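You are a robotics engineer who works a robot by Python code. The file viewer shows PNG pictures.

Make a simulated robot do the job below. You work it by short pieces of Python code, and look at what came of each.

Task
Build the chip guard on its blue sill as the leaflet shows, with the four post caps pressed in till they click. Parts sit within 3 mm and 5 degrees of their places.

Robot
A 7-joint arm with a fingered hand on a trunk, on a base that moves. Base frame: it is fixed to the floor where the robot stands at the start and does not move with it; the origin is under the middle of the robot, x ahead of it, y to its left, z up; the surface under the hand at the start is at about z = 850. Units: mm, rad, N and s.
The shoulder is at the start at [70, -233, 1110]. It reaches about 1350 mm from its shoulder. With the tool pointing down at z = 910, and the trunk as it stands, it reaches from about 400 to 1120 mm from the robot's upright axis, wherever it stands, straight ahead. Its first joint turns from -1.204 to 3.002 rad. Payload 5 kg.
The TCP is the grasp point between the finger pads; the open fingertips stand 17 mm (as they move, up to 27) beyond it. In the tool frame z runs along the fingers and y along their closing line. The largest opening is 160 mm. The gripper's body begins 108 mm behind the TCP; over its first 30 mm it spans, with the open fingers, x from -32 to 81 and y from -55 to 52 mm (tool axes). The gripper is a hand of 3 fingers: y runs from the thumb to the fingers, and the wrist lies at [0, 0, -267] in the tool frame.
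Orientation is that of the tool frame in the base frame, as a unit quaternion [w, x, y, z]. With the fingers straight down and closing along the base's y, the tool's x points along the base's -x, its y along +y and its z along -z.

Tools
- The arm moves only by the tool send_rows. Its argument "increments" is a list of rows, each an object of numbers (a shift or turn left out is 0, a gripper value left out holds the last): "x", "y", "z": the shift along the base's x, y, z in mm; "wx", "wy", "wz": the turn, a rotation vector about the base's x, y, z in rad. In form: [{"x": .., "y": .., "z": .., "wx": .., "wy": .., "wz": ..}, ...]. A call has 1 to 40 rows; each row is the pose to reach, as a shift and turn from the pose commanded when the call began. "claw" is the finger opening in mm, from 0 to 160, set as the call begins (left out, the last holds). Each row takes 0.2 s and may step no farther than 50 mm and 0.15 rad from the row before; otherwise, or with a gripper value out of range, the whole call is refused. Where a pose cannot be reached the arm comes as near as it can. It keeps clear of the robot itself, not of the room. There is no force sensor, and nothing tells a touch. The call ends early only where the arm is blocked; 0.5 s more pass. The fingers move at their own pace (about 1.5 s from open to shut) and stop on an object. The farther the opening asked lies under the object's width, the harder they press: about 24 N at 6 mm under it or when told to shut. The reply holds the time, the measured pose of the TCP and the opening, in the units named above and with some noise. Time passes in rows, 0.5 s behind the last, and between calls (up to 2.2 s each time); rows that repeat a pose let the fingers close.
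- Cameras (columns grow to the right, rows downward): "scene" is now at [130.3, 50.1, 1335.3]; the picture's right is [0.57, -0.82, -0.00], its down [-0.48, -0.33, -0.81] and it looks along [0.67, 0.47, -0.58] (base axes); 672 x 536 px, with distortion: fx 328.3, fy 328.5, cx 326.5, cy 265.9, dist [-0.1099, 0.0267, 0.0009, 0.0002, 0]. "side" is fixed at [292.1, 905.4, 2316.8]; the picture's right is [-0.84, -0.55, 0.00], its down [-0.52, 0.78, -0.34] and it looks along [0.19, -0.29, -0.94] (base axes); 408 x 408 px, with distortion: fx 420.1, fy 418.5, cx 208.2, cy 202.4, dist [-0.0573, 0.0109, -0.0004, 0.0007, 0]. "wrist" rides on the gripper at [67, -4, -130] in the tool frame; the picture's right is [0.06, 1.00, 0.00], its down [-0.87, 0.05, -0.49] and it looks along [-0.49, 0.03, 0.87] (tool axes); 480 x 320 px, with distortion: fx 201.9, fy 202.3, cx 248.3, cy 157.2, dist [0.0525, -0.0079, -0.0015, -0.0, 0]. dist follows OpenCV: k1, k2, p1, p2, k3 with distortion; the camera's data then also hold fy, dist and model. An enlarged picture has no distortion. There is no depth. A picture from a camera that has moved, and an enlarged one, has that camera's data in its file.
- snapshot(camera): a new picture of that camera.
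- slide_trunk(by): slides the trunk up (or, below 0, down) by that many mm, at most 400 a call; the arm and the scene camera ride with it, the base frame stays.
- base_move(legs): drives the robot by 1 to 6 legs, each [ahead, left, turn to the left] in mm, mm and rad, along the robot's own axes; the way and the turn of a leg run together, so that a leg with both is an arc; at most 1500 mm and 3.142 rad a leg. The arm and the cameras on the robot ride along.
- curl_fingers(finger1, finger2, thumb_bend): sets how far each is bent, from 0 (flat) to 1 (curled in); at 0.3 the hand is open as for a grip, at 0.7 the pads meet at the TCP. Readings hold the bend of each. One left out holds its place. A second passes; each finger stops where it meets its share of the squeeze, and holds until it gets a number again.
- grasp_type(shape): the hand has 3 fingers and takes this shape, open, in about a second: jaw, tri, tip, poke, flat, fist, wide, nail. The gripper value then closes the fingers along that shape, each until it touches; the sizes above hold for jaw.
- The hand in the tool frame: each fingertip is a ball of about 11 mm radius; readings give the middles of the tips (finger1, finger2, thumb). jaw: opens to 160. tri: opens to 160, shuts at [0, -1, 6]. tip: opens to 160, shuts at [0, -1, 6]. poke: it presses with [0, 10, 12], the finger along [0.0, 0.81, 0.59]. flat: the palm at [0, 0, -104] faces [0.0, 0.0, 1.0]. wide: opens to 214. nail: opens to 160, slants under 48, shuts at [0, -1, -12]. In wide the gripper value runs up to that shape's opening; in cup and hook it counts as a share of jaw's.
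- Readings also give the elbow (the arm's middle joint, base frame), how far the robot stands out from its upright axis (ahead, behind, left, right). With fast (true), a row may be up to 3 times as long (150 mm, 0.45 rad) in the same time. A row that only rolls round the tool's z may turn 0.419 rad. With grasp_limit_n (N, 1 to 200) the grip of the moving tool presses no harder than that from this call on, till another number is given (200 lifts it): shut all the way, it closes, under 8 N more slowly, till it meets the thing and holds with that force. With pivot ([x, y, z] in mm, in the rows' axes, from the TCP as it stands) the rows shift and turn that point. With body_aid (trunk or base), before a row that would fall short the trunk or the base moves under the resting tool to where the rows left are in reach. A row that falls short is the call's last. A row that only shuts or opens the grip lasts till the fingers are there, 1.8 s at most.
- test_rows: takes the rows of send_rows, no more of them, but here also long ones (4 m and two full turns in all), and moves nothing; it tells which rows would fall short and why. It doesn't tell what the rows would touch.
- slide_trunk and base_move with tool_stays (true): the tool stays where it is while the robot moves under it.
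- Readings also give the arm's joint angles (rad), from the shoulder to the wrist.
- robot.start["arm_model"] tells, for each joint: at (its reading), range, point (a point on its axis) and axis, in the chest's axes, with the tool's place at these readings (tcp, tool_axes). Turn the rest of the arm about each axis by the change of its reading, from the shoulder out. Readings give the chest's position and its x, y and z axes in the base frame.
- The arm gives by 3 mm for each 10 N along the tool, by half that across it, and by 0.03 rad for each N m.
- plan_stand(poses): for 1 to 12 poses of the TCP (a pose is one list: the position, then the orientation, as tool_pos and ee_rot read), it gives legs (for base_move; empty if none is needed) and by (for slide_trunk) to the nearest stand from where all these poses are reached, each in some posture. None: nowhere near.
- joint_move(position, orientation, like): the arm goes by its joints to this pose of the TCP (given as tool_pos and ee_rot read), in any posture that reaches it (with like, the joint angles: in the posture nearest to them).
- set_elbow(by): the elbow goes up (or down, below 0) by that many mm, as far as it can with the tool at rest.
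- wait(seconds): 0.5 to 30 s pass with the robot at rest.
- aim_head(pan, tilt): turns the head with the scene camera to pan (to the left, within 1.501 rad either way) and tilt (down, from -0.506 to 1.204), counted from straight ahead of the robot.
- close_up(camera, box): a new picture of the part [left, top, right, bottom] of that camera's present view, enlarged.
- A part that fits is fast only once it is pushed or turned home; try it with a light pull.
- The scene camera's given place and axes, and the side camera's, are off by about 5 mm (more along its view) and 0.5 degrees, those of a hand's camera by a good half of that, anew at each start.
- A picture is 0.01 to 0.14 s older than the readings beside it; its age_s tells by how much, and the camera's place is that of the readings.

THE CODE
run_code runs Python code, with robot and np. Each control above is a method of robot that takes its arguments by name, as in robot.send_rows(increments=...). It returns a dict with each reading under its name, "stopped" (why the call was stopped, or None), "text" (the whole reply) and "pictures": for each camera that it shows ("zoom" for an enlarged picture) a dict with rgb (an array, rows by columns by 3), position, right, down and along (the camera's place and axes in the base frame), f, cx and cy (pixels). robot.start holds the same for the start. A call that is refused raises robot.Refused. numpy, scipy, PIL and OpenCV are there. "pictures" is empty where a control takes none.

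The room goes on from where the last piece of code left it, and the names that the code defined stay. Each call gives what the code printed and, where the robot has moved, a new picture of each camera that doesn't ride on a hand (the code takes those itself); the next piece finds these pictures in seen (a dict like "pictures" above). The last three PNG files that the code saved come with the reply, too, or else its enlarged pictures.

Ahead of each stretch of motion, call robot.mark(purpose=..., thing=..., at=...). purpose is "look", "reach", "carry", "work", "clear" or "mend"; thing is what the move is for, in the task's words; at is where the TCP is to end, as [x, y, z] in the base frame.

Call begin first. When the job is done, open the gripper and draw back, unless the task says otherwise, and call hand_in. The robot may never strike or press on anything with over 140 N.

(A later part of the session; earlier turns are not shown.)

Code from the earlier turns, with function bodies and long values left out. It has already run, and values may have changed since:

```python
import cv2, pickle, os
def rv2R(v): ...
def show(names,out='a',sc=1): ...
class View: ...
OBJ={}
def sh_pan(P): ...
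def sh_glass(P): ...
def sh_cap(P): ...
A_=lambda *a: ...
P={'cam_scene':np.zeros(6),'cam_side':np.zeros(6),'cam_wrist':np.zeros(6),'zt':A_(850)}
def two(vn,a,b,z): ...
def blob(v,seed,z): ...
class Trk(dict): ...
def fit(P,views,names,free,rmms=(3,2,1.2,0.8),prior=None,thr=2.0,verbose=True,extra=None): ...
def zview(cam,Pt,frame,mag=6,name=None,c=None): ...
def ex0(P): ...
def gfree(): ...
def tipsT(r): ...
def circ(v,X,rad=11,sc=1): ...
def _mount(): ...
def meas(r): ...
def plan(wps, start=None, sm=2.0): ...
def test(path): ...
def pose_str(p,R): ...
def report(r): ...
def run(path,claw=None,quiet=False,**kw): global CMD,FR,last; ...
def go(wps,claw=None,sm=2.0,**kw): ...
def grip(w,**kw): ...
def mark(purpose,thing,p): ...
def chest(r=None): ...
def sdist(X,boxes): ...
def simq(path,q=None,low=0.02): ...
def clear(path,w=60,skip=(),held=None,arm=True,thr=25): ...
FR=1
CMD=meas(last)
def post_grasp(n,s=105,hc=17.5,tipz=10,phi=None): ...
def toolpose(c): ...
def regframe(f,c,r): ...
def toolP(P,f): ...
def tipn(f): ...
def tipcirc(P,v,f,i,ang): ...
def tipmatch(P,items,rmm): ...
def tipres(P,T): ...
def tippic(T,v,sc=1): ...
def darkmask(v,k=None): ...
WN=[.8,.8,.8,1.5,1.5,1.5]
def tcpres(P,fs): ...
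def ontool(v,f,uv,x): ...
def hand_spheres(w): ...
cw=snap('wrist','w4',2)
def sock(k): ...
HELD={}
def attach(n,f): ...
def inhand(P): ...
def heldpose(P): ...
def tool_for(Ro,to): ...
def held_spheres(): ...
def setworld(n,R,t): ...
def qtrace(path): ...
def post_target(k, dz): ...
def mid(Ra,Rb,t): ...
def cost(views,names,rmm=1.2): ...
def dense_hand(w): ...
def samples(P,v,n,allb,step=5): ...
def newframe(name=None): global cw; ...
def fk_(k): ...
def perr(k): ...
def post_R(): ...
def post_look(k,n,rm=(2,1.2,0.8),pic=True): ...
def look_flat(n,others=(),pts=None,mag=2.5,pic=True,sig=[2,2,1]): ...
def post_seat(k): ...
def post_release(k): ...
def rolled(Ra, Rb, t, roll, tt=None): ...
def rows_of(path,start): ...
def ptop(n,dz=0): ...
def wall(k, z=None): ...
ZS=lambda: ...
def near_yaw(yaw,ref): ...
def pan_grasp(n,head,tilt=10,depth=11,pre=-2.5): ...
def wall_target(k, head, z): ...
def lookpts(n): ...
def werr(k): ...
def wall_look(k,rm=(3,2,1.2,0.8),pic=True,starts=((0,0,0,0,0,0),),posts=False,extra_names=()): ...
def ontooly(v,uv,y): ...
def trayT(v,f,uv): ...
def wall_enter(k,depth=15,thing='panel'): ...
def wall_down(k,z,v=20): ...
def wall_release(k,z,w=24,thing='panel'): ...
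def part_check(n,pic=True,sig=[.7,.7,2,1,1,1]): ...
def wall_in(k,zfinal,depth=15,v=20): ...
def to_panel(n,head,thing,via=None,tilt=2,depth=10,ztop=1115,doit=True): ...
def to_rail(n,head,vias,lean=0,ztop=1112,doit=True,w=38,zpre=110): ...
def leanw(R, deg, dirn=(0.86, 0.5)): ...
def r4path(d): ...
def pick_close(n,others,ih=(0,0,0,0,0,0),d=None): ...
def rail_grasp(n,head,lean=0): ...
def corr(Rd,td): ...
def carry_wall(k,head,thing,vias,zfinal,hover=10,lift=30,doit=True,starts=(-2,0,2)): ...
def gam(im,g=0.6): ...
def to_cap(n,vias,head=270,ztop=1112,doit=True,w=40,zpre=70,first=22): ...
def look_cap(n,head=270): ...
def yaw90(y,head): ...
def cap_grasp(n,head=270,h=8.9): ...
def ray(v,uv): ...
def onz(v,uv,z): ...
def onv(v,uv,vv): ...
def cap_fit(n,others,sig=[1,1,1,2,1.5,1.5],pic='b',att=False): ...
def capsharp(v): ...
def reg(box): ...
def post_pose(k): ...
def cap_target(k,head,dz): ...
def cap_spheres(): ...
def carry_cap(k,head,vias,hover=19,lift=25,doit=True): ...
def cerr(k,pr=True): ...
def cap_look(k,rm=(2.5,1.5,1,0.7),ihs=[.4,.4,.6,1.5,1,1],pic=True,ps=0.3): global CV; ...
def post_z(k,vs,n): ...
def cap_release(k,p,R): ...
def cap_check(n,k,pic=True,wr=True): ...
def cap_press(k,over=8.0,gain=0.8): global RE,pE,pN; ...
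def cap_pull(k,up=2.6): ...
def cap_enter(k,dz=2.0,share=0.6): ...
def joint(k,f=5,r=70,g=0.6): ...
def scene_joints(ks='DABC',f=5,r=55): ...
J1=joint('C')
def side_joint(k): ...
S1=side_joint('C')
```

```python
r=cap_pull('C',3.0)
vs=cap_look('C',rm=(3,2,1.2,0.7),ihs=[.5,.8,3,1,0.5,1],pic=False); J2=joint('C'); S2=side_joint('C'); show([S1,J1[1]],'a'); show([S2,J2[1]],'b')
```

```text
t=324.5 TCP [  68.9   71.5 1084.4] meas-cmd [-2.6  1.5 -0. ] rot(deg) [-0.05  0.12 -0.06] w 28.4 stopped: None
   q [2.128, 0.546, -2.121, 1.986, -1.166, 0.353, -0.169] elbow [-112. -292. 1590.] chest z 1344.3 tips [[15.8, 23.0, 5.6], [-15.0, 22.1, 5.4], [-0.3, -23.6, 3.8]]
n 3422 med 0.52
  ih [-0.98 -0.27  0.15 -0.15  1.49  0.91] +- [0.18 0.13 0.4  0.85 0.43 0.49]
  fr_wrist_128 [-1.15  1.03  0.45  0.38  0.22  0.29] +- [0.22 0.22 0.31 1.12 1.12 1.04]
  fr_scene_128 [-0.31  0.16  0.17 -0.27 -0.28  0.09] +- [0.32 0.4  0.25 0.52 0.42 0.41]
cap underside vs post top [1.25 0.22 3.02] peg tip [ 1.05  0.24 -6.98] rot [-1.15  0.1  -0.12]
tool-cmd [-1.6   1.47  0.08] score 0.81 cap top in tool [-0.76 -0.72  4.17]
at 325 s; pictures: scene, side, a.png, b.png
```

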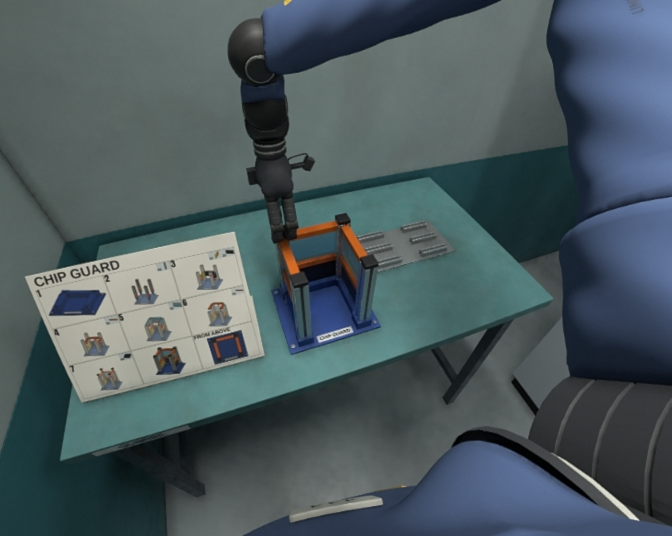

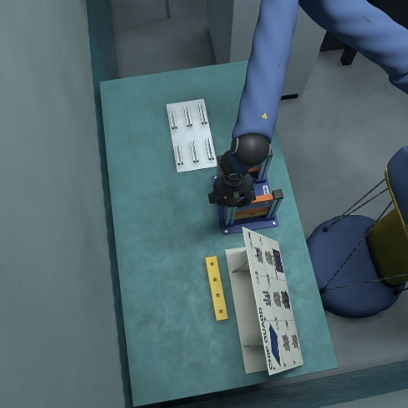

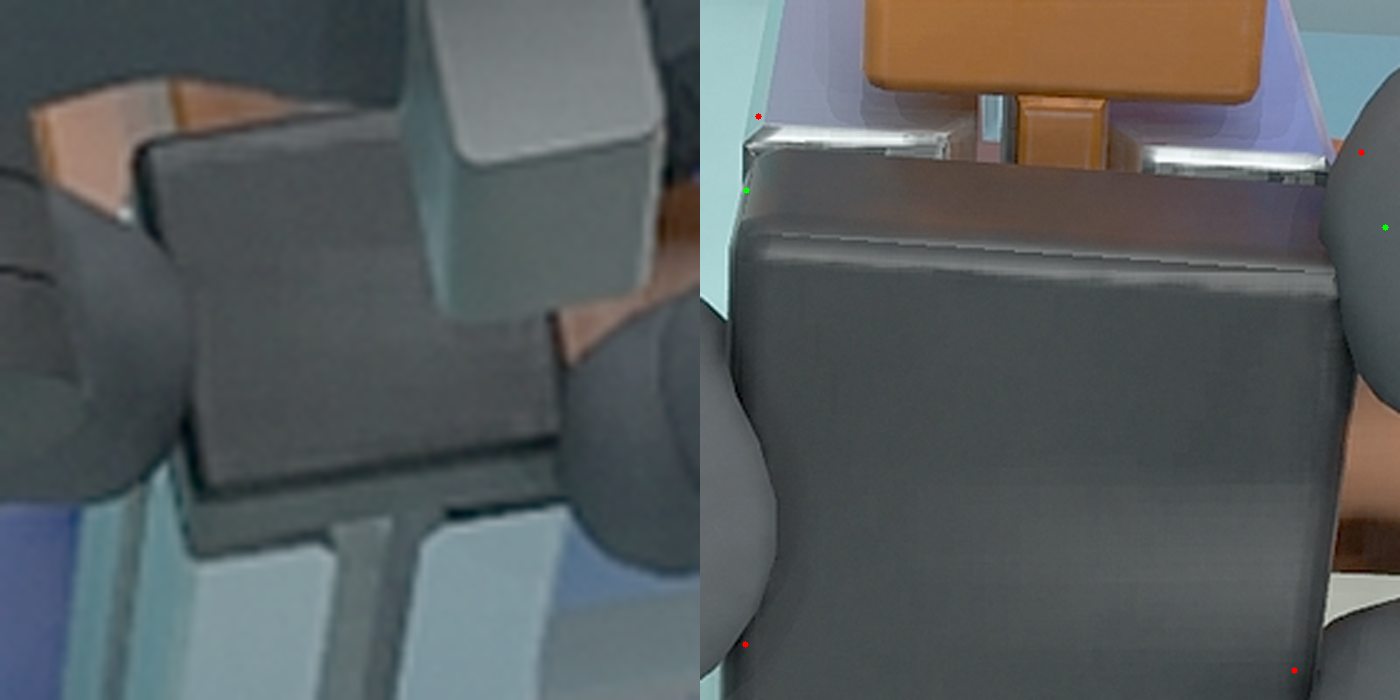

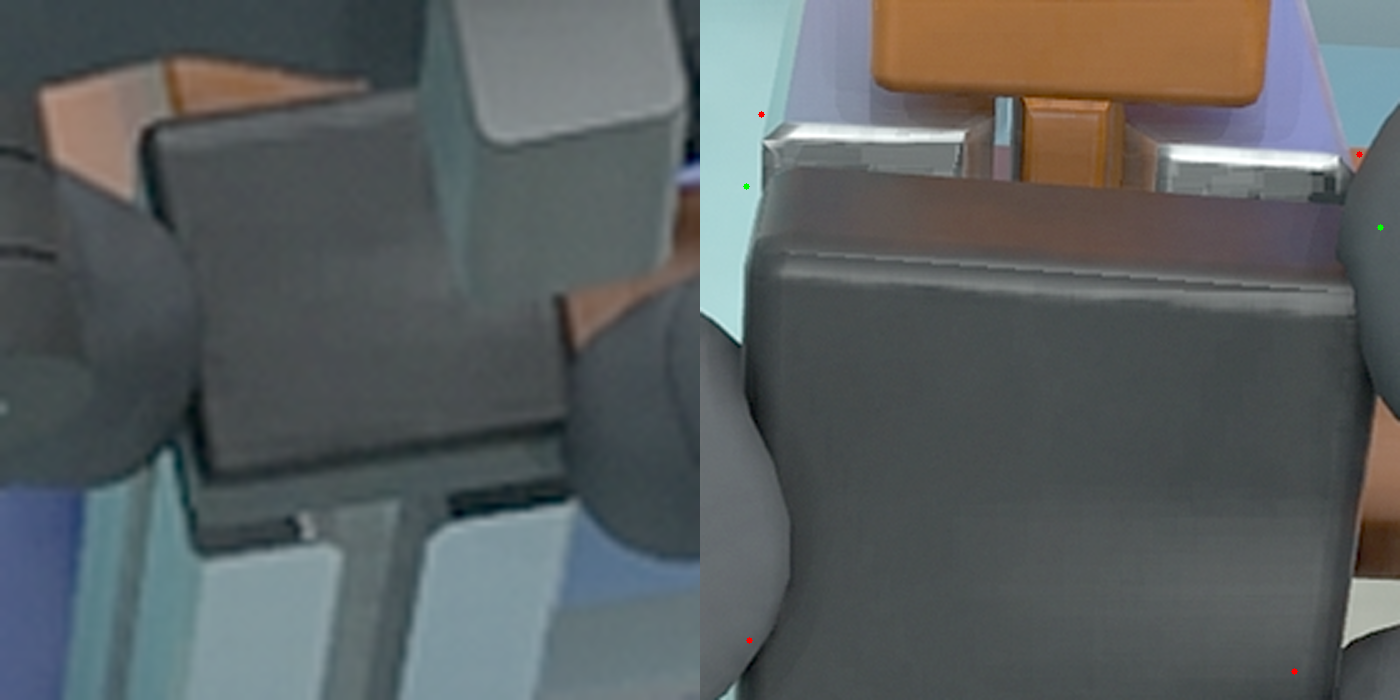

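```python
mark('mend','post cap',toolP(P,FR)[0]+A_(0,0,13))
p,R=toolP(P,FR); Ro,to=heldpose(P)
piv=to-Ro[:,2]*3                      # turn about the peg
D=rv2R(CMD[1][:,0]*np.radians(-2.5))  # thumb side down, finger side up
print('finger tip z change',(D@(R@A_(0,23,5.5)+p-piv)-(R@A_(0,23,5.5)+p-piv)))
pU=CMD[0]+(D@(p-piv)+piv-p)+A_(0.1,-0.5,12.5); RU=D@CMD[1]
r=go([(CMD[0]+A_(0,0,7),CMD[1],4),(pU,RU,4)],sm=1.0)
vs=cap_look('C',ihs=[.5,.5,1,1.5,0.7,1]); print('world offset',heldpose(P)[1]-ptop('C'))
```

```text
finger tip z change [0.56 0.   1.02]
t=325.9 TCP [  71.7   69.6 1097.5] meas-cmd [-0.7  0.1  0.6] rot(deg) [ 0.14  0.08 -0.11] w 28.4 stopped: None
   q [2.135, 0.541, -2.115, 1.953, -1.189, 0.419, -0.199] elbow [-111. -286. 1593.] chest z 1344.4 tips [[15.8, 23.0, 5.6], [-15.0, 22.1, 5.4], [-0.3, -23.6, 3.8]]
n 3598 med 0.56
  ih [-1.03 -0.21  0.3  -0.22  1.59  1.02] +- [0.18 0.13 0.38 1.08 0.54 0.5 ]
  fr_wrist_129 [-0.68  1.21  0.41  0.41 -0.07  0.03] +- [0.21 0.24 0.34 1.11 1.01 1.07]
  fr_scene_129 [-0.44  0.23  0.17 -0.37 -0.52  0.34] +- [0.32 0.4  0.24 0.52 0.43 0.39]
cap underside vs post top [-0.33 -0.35 16.  ] peg tip [-0.55  0.1   6.01] rot [-1.28  2.6  -0.31]
tool-cmd [-1.19  0.37  0.71] score 0.82 cap top in tool [-0.81 -0.67  4.33]
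world offset [ 0.37 -0.31 16.  ]
at 326 s; pictures: scene, side, a.png, b.png
```

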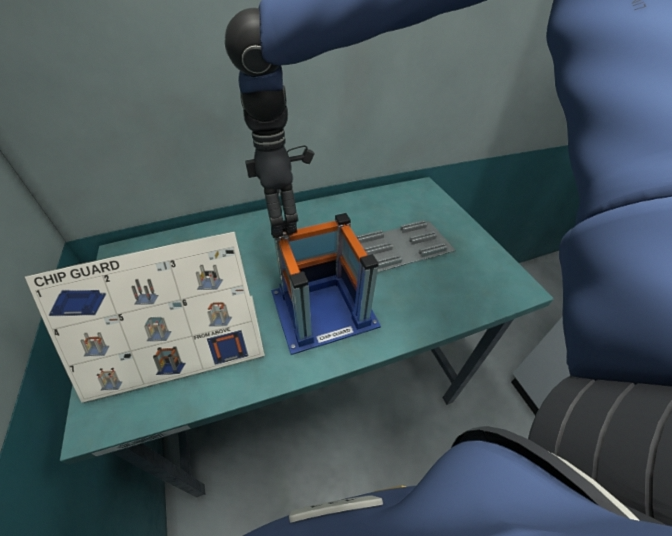

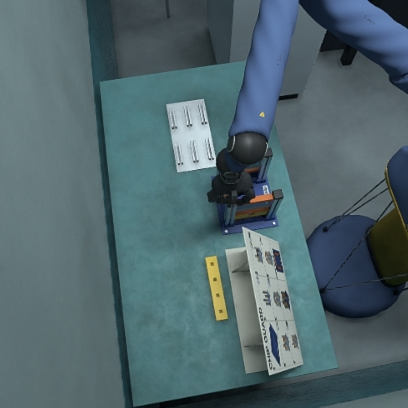

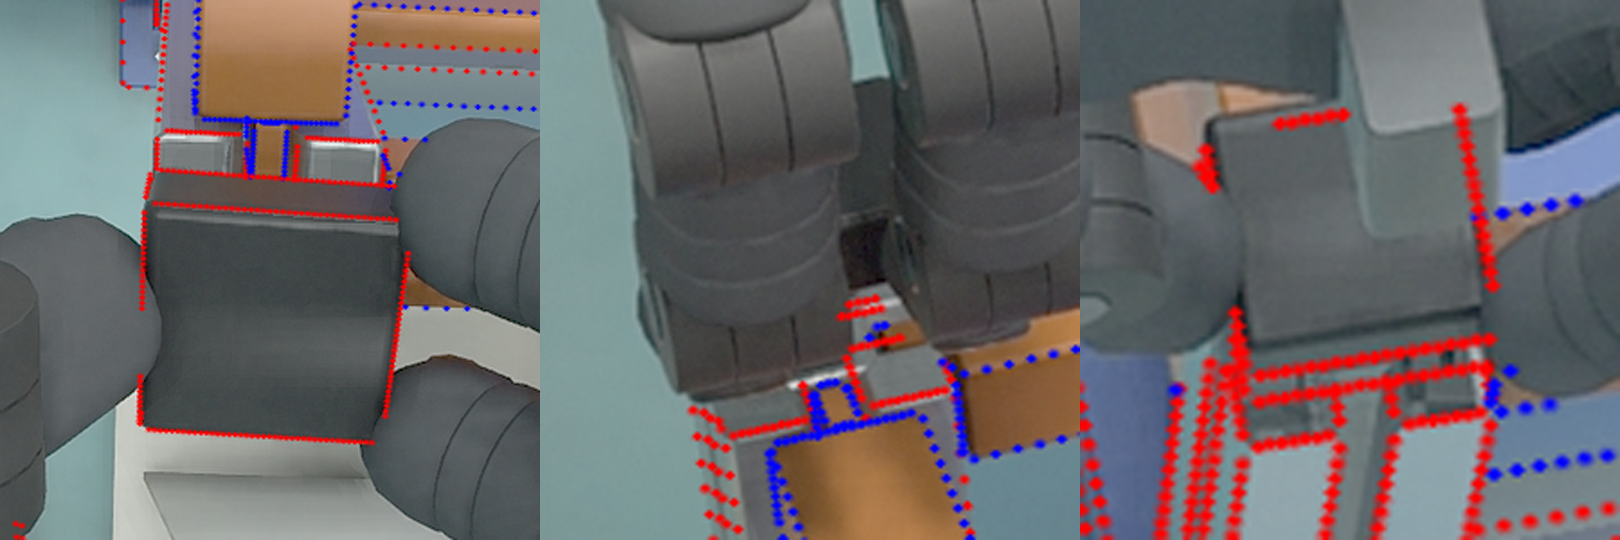

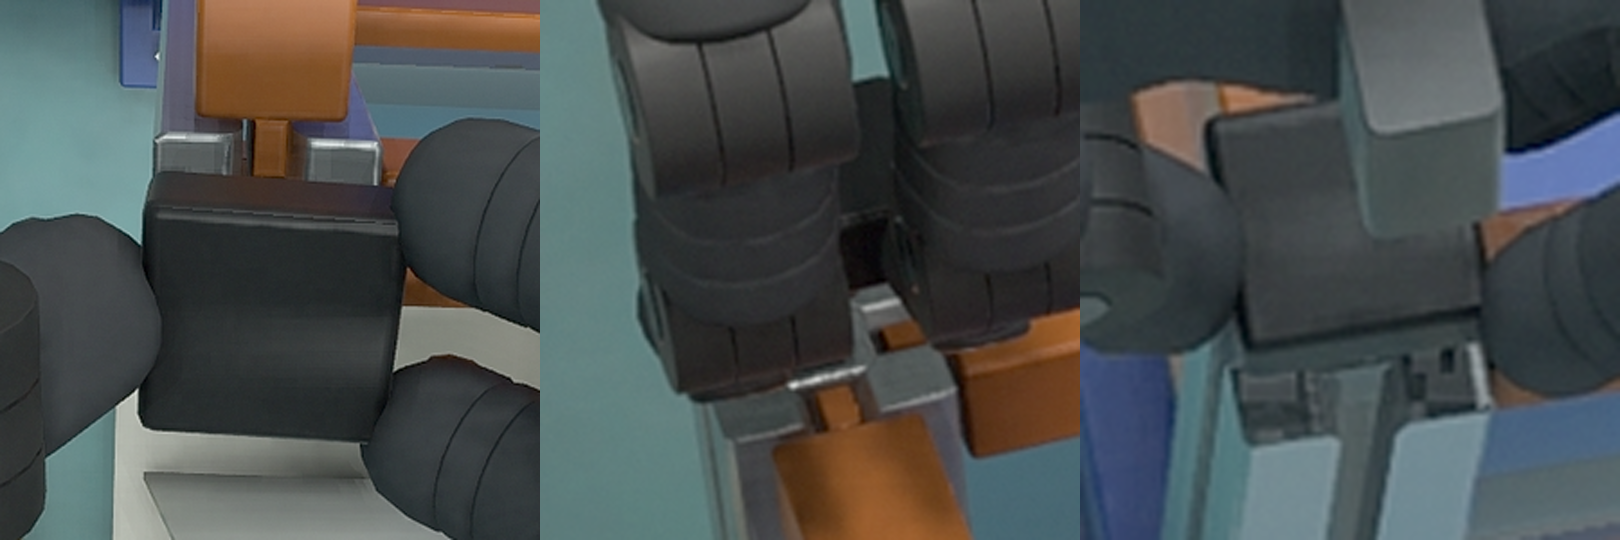

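```python
mark('work','post cap',toolP(P,FR)[0]-A_(0,0,16))
RE=CMD[1].copy(); pN=CMD[0]+A_(-0.25,0.0,-16.0)
r=run([(pN+A_(0,0,z),RE) for z in(13,9,5,2,-1,-4,-7,-9.5,-11.5)])
vs=cap_look('C',rm=(3,2,1.2,0.7),ihs=[.5,.8,3,2.5,1,1],pic=False); print('world offset',heldpose(P)[1]-ptop('C')); J3=joint('C'); S3=side_joint('C'); show([S3,J3[1]],'b')
```

```text
t=327.7 TCP [  71.2   71.9 1081. ] meas-cmd [-1.   2.3 11.6] rot(deg) [0.11 0.44 0.04] w 28.9 stopped: None
   q [2.107, 0.538, -2.119, 1.944, -1.18, 0.401, -0.204] elbow [-103. -289. 1583.] chest z 1345.3 tips [[15.5, 22.3, 4.8], [-15.0, 22.1, 5.4], [-0.3, -23.6, 3.8]]
n 3398 med 0.56
  ih [-1.03 -0.39 -0.24 -0.12  1.61  0.86] +- [0.22 0.13 0.47 1.38 0.66 0.56]
  fr_wrist_130 [-1.64 -0.21  0.27 -0.29 -0.53  0.35] +- [0.22 0.22 0.36 1.08 1.   1.05]
  fr_scene_130 [ 0.04  0.09  0.23 -0.28  0.14 -0.25] +- [0.32 0.41 0.25 0.52 0.42 0.42]
cap underside vs post top [ 1.21 -0.06 -0.36] peg tip [  1.     0.48 -10.34] rot [-1.18  3.06 -0.02]
tool-cmd [-1.34  1.86 11.32] score 0.76 cap top in tool [-0.81 -0.85  3.78]
world offset [ 0.06  1.21 -0.36]
at 328 s; pictures: scene, side, b.png
```

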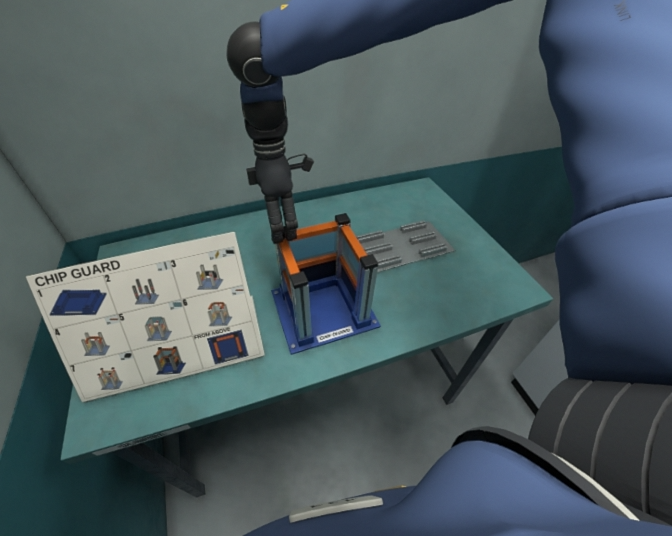

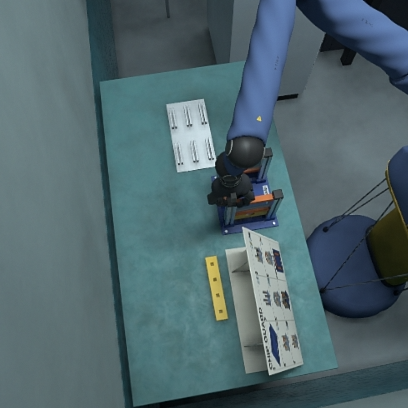

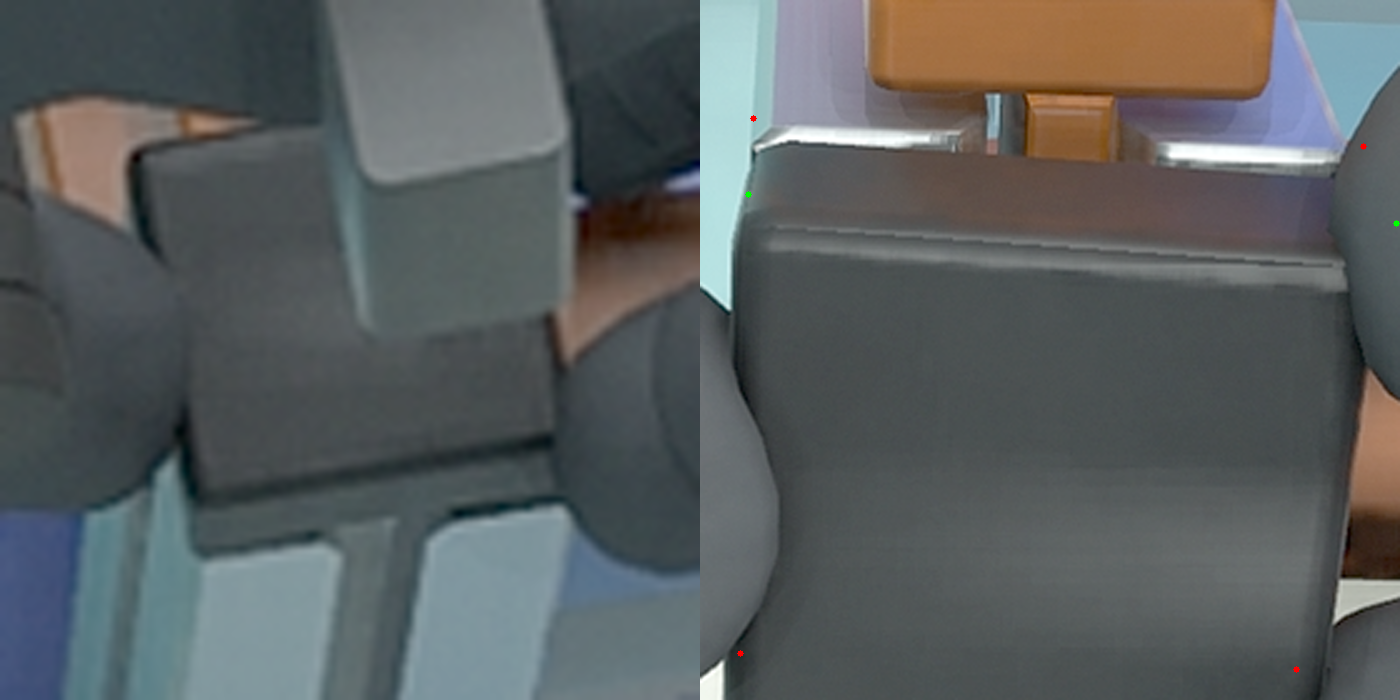

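```python
r=cap_pull('C',3.0)
vs=cap_look('C',rm=(3,2,1.2,0.7),ihs=[.5,.8,3,1.5,0.5,1],pic=False); J4=joint('C'); S4=side_joint('C'); show([S4,J4[1]],'b')
```

```text
t=328.8 TCP [  69.7   70.3 1083.9] meas-cmd [-2.5  0.7 -0. ] rot(deg) [0.14 0.07 0.04] w 28.7 stopped: None
   q [2.121, 0.539, -2.124, 1.957, -1.175, 0.4, -0.192] elbow [-106. -287. 1589.] chest z 1344.0 tips [[15.8, 22.8, 5.5], [-15.0, 22.1, 5.4], [-0.3, -23.6, 3.8]]
n 3394 med 0.66
  ih [-1.03 -0.12  0.2  -0.21  1.64  0.84] +- [0.19 0.14 0.42 1.12 0.43 0.53]
  fr_wrist_131 [-1.02  0.45 -0.54 -0.3  -0.73  0.67] +- [0.21 0.23 0.3  1.1  1.03 1.1 ]
  fr_scene_131 [-0.5   0.36 -0.41 -0.6  -0.28  1.18] +- [0.33 0.41 0.26 0.53 0.43 0.43]
cap underside vs post top [0.27 0.22 2.29] peg tip [ 0.03  0.68 -7.7 ] rot [-1.37  2.62 -0.04]
tool-cmd [-1.44  0.96 -0.11] score 0.77 cap top in tool [-0.82 -0.58  4.22]
at 329 s; pictures: scene, side, b.png
```

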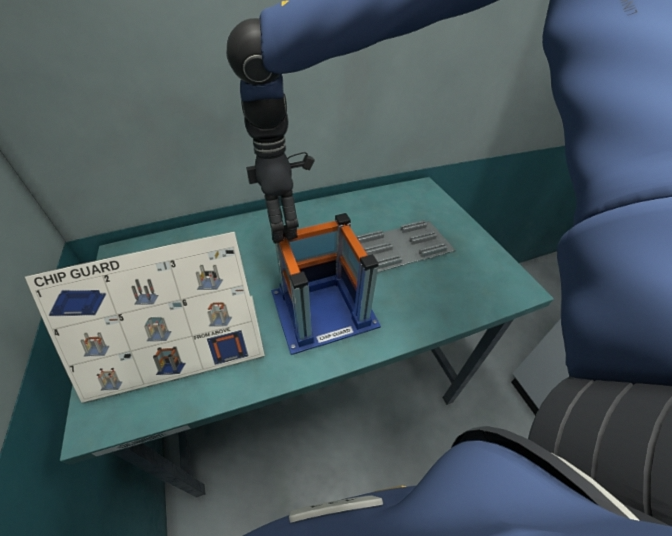

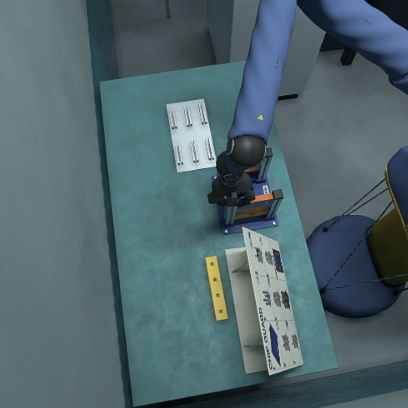

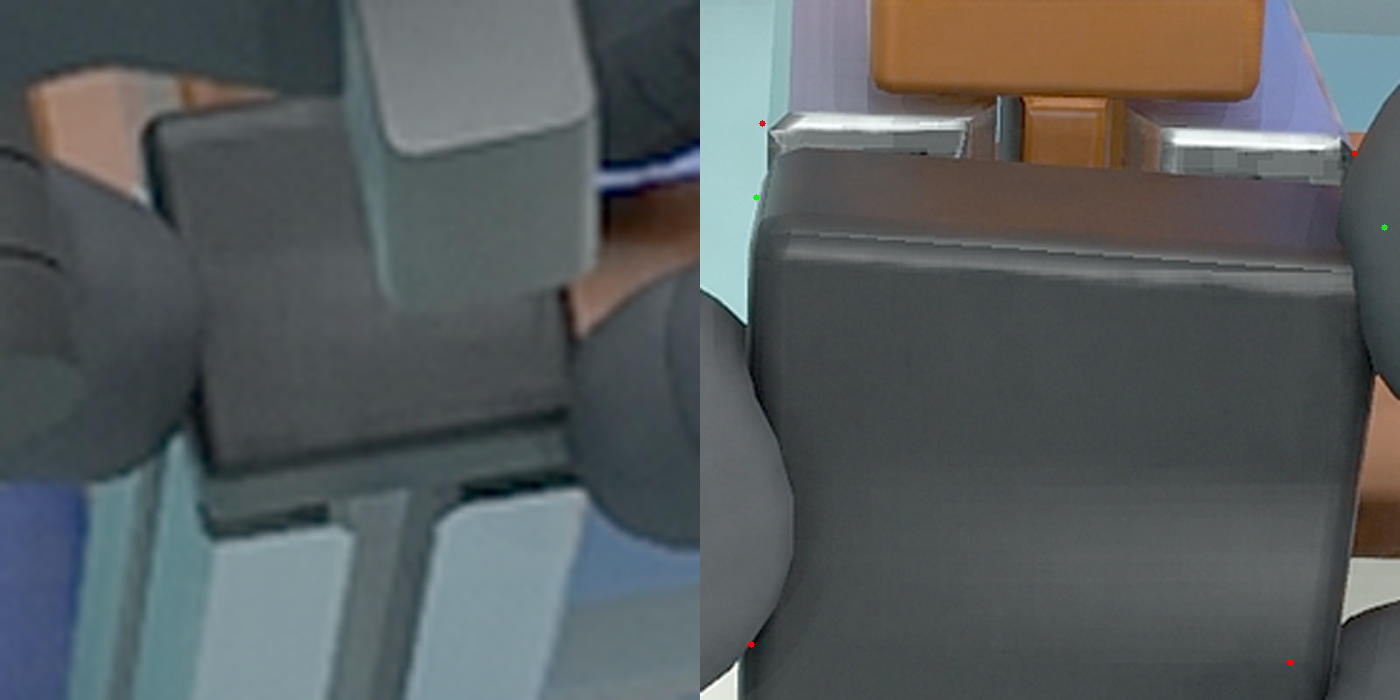

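```python
mark('mend','post cap',toolP(P,FR)[0]+A_(0,0,1.0))
p0=CMD[0]+A_(-0.1,-0.2,0); RE=CMD[1].copy()
r=run([(p0+A_(0,0,z),RE) for z in(5,11,14,11,6,2,-1.2)])
r=grip(36)
Rd,tp=cerr('C',False); setworld('c4',Rd,tp); HELD.clear()
zC=P['wC'].copy(); vs=cap_check('c4','C'); P['wC'][2]=zC[2]; print('cap - post top',OBJ['c4'][1](P)[1]-ptop('C'),'tool',toolP(P,FR)[0],'tool-cmd',toolP(P,FR)[0]-CMD[0])
J5=joint('C'); S5=side_joint('C'); show([S5,J5[1]],'b')
```

```text
t=330.4 TCP [  71.1   70.  1084.3] meas-cmd [-0.9  0.7  1.6] rot(deg) [0.14 0.07 0.04] w 28.7 stopped: None
   q [2.117, 0.541, -2.121, 1.955, -1.18, 0.398, -0.195] elbow [-105. -289. 1589.] chest z 1344.1 tips [[15.8, 22.8, 5.5], [-15.0, 22.1, 5.4], [-0.3, -23.6, 3.8]]
t=331.7 TCP [  71.    69.6 1084.1] meas-cmd [-1.1  0.2  1.4] rot(deg) [-0.01  0.13  0.04] w 36.3 stopped: None
   q [2.117, 0.541, -2.121, 1.955, -1.18, 0.396, -0.195] elbow [-106. -288. 1585.] chest z 1344.1 tips [[14.5, 28.9, 5.3], [-14.4, 28.0, 6.3], [-0.6, -30.3, 4.6]]
c4 on C offset [ 0.64 -0.7   1.61] rot [-0.99 -0.2  -0.71] post moved [-0.03  0.    0.05  0.03  0.01 -0.06] score 0.8
cap - post top [0.7  0.64 1.65] tool [  71.3    69.32 1083.89] tool-cmd [-0.73 -0.04  1.15]
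at 332 s; pictures: scene, side, b.png
```

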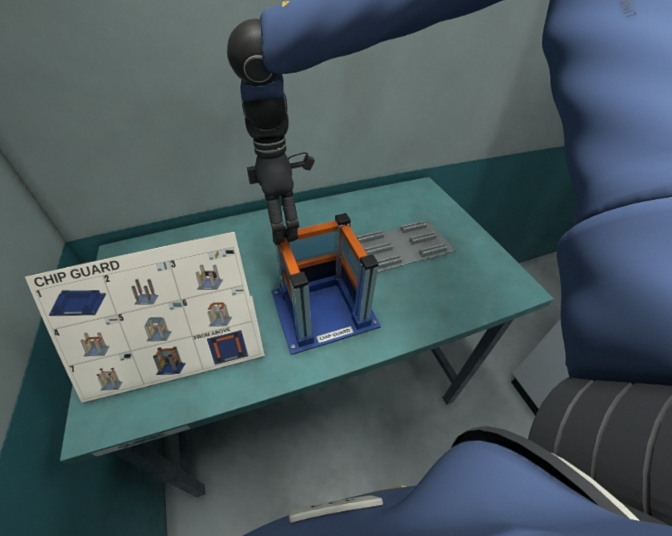

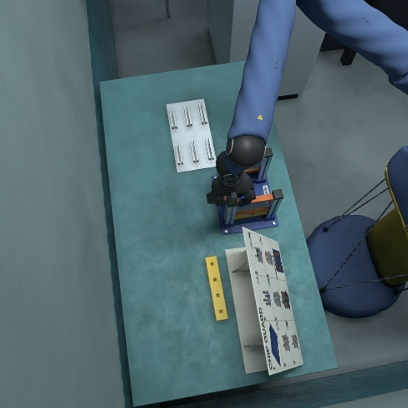

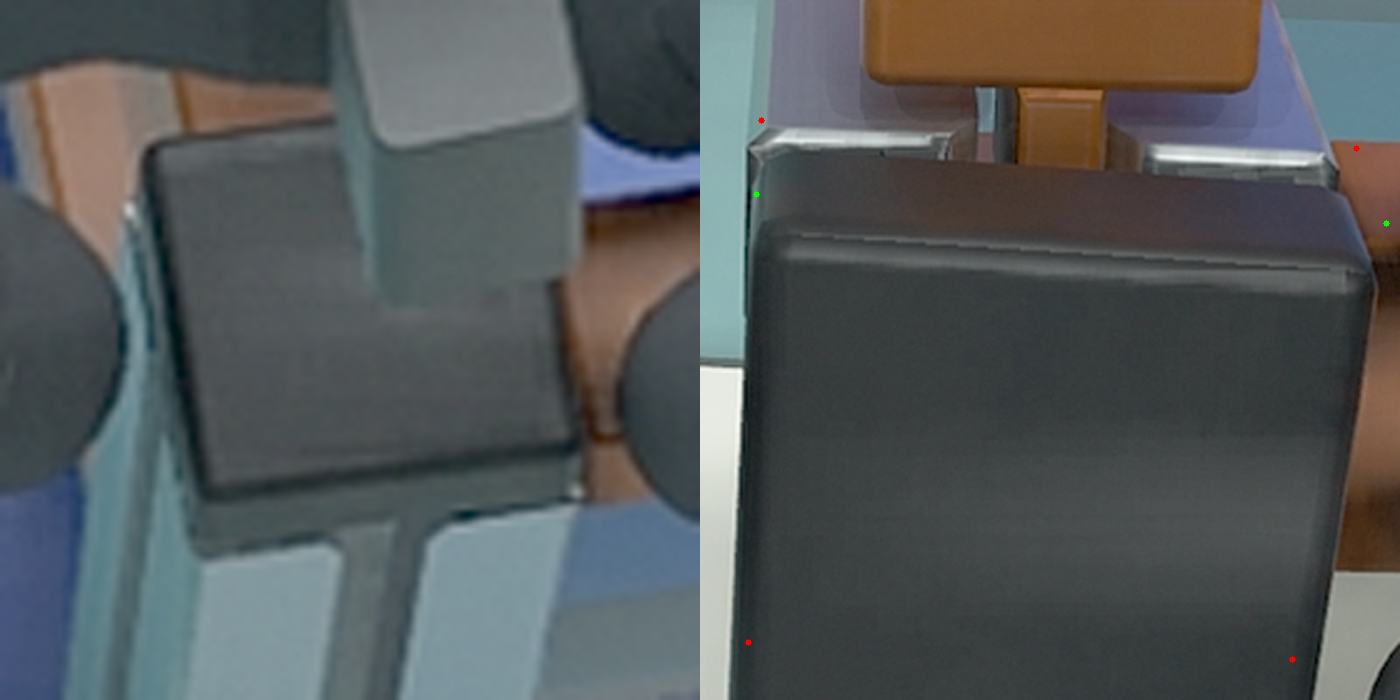

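```python
tg=(CMD[0]+A_(-0.3,1.4,1.1),CMD[1])
run([tg],quiet=True); r=run([tg]*3,0,grasp_limit_n=200)
v=newframe(); fit(P,[v,zview('wrist',ptop('C'),FR,3.5,c=cw)],['sill','A','B','D','R1','R3','R6'],{fk_('wrist'):WN},rmms=(2,1),verbose=False,extra=lambda P:tcpres(P,[FR]))
attach('c4',FR)
vs=cap_look('C',rm=(3,2,1.2,0.7),ihs=[.7,.8,1,1.5,0.7,1],pic=True); print('world offset',heldpose(P)[1]-ptop('C')); J6=joint('C'); S6=side_joint('C'); show([S6,J6[1]],'c')
```

```text
t=333.6 TCP [  69.7   70.3 1085.1] meas-cmd [-2.1 -0.5  1.3] rot(deg) [-0.01  0.13  0.04] w 25.3 stopped: None
   q [2.117, 0.539, -2.119, 1.955, -1.182, 0.398, -0.194] elbow [-109. -287. 1591.] chest z 1344.1 tips [[14.7, 23.1, 5.5], [-15.1, 22.7, 5.8], [0.3, -24.1, 3.7]]
n 3632 med 0.56
  ih [-0.09  0.55 -0.63  0.5   0.43 -0.96] +- [0.16 0.11 0.34 0.86 0.47 0.39]
  fr_wrist_135 [-0.28  0.62  0.06  0.52  0.13 -0.48] +- [0.21 0.23 0.34 1.09 1.1  1.07]
  fr_scene_135 [-0.42  0.18  0.11 -0.29 -0.49 -0.31] +- [0.32 0.4  0.25 0.52 0.42 0.4 ]
cap underside vs post top [ 0.59 -0.33  2.18] peg tip [ 0.35 -0.47 -7.82] rot [-1.37 -0.78  0.31]
tool-cmd [-0.65 -0.22  0.86] score 0.78 cap top in tool [-1.02 -0.25  5.22]
world offset [0.33 0.59 2.17]
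at 334 s; pictures: scene, side, a.png, b.png, c.png
```

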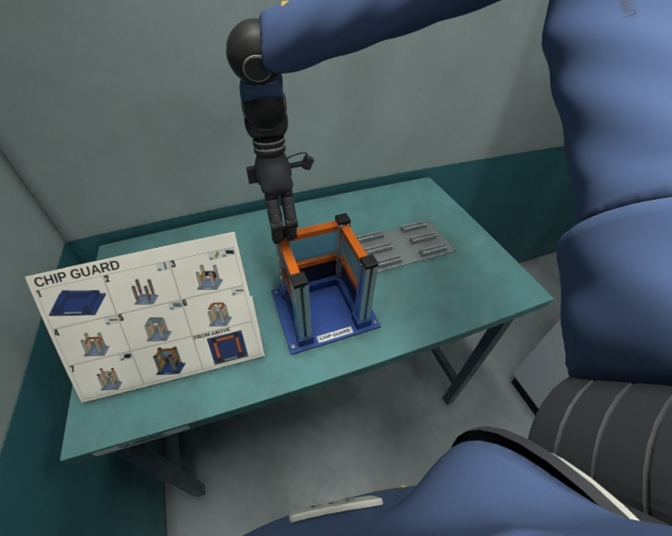

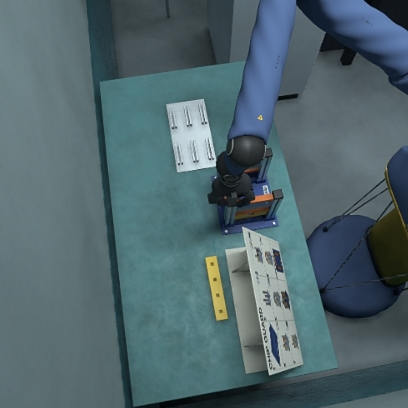

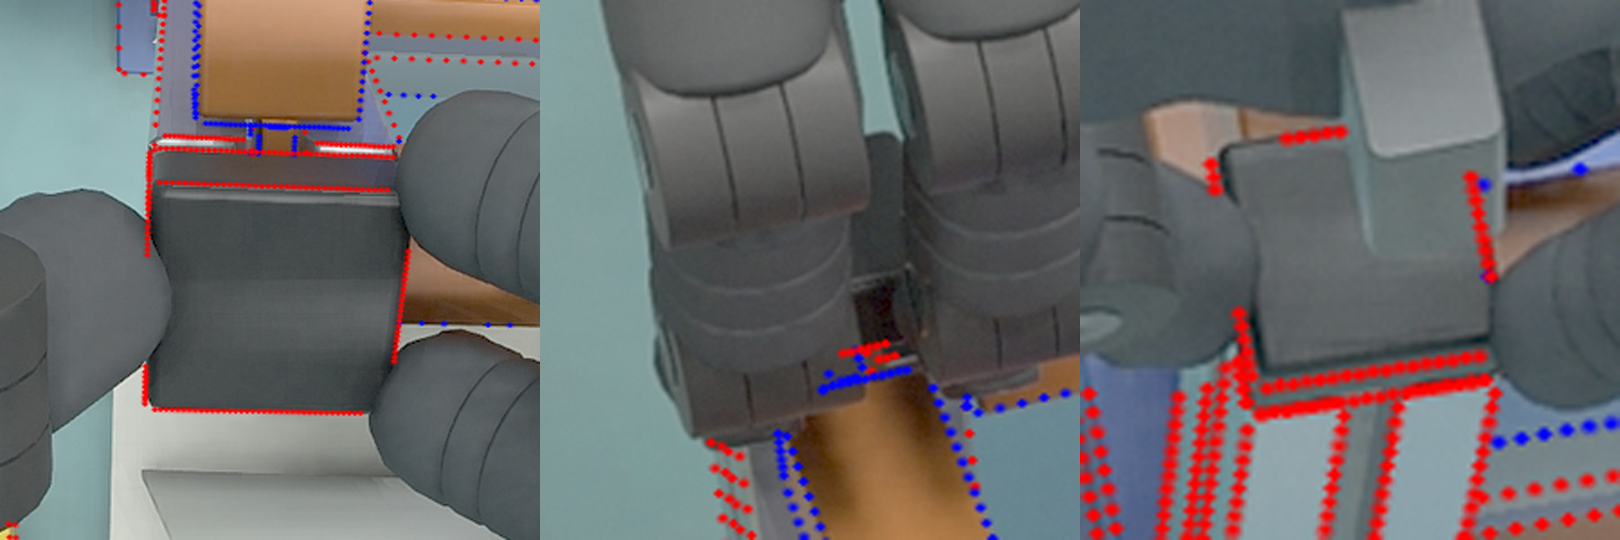

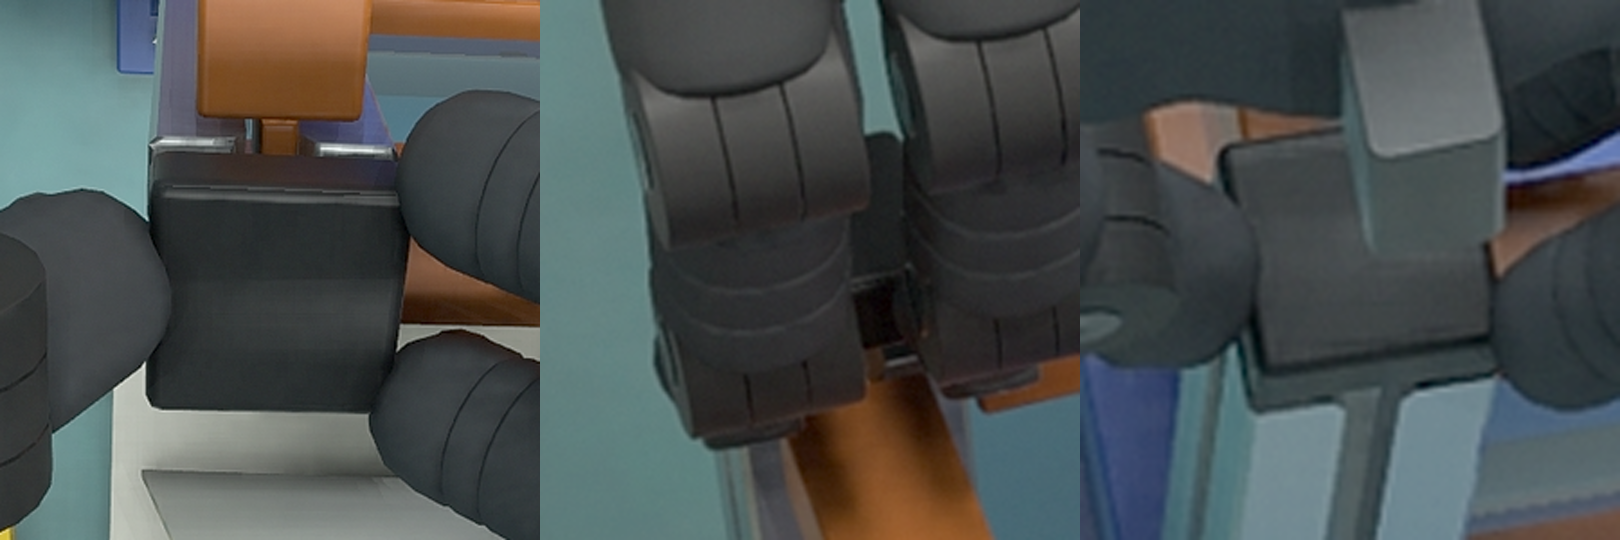

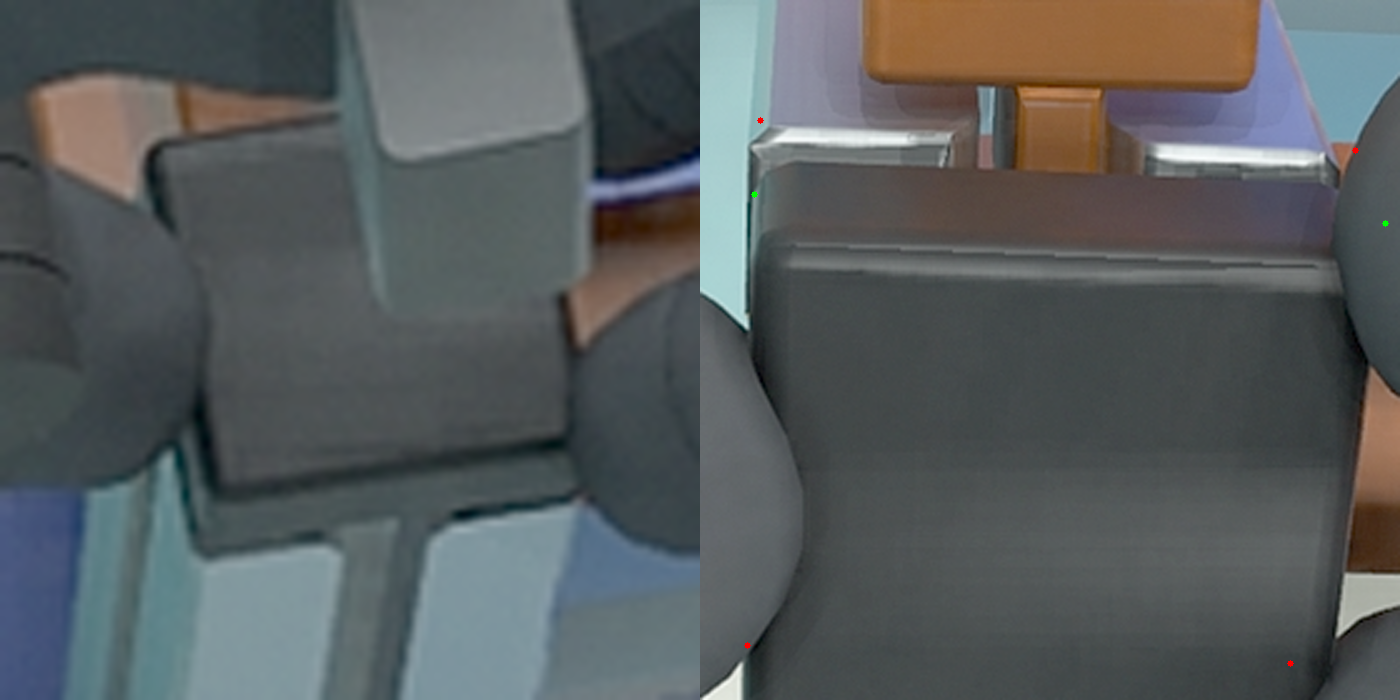

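```python
mark('work','post cap',toolP(P,FR)[0]-A_(0,0,1.6))
RE=CMD[1].copy(); pN=CMD[0]+A_(0.45,-0.45,-1.6)
r=run([(pN+A_(0,-0.06*max(-z,0),z),RE) for z in(1.4,-1,-3.5,-6,-8.5,-11)])
vs=cap_look('C',rm=(3,2,1.2,0.7),ihs=[.5,.8,3,2,1,1],pic=True); print('world offset',heldpose(P)[1]-ptop('C')); J7=joint('C'); S7=side_joint('C'); show([S7,J7[1]],'c')
```

```text
t=335.0 TCP [  70.9   70.5 1081.5] meas-cmd [-1.3  0.9 10.3] rot(deg) [ 0.19 -0.03 -0.11] w 26.3 stopped: None
   q [2.108, 0.541, -2.119, 1.95, -1.18, 0.393, -0.197] elbow [-104. -287. 1584.] chest z 1344.7 tips [[14.7, 23.1, 5.5], [-15.1, 22.7, 5.8], [0.1, -23.2, 4.4]]
n 3535 med 0.59
  ih [-0.04  0.77 -2.08  0.56  0.53 -0.8 ] +- [0.15 0.1  0.33 0.89 0.52 0.37]
  fr_wrist_136 [-0.7   0.06  0.18  1.63  0.89 -1.4 ] +- [0.2  0.24 0.3  1.17 1.06 1.09]
  fr_scene_136 [-0.28  0.17  0.29 -0.27 -0.29 -0.18] +- [0.33 0.4  0.25 0.52 0.42 0.43]
cap underside vs post top [-0.13 -0.87  0.02] peg tip [-0.37 -1.05 -9.98] rot [-1.36 -1.01 -0.  ]
tool-cmd [-0.51  0.21  9.84] score 0.81 cap top in tool [-0.98 -0.03  3.77]
world offset [ 0.87 -0.14  0.02]
at 335 s; pictures: scene, side, a.png, b.png, c.png
```

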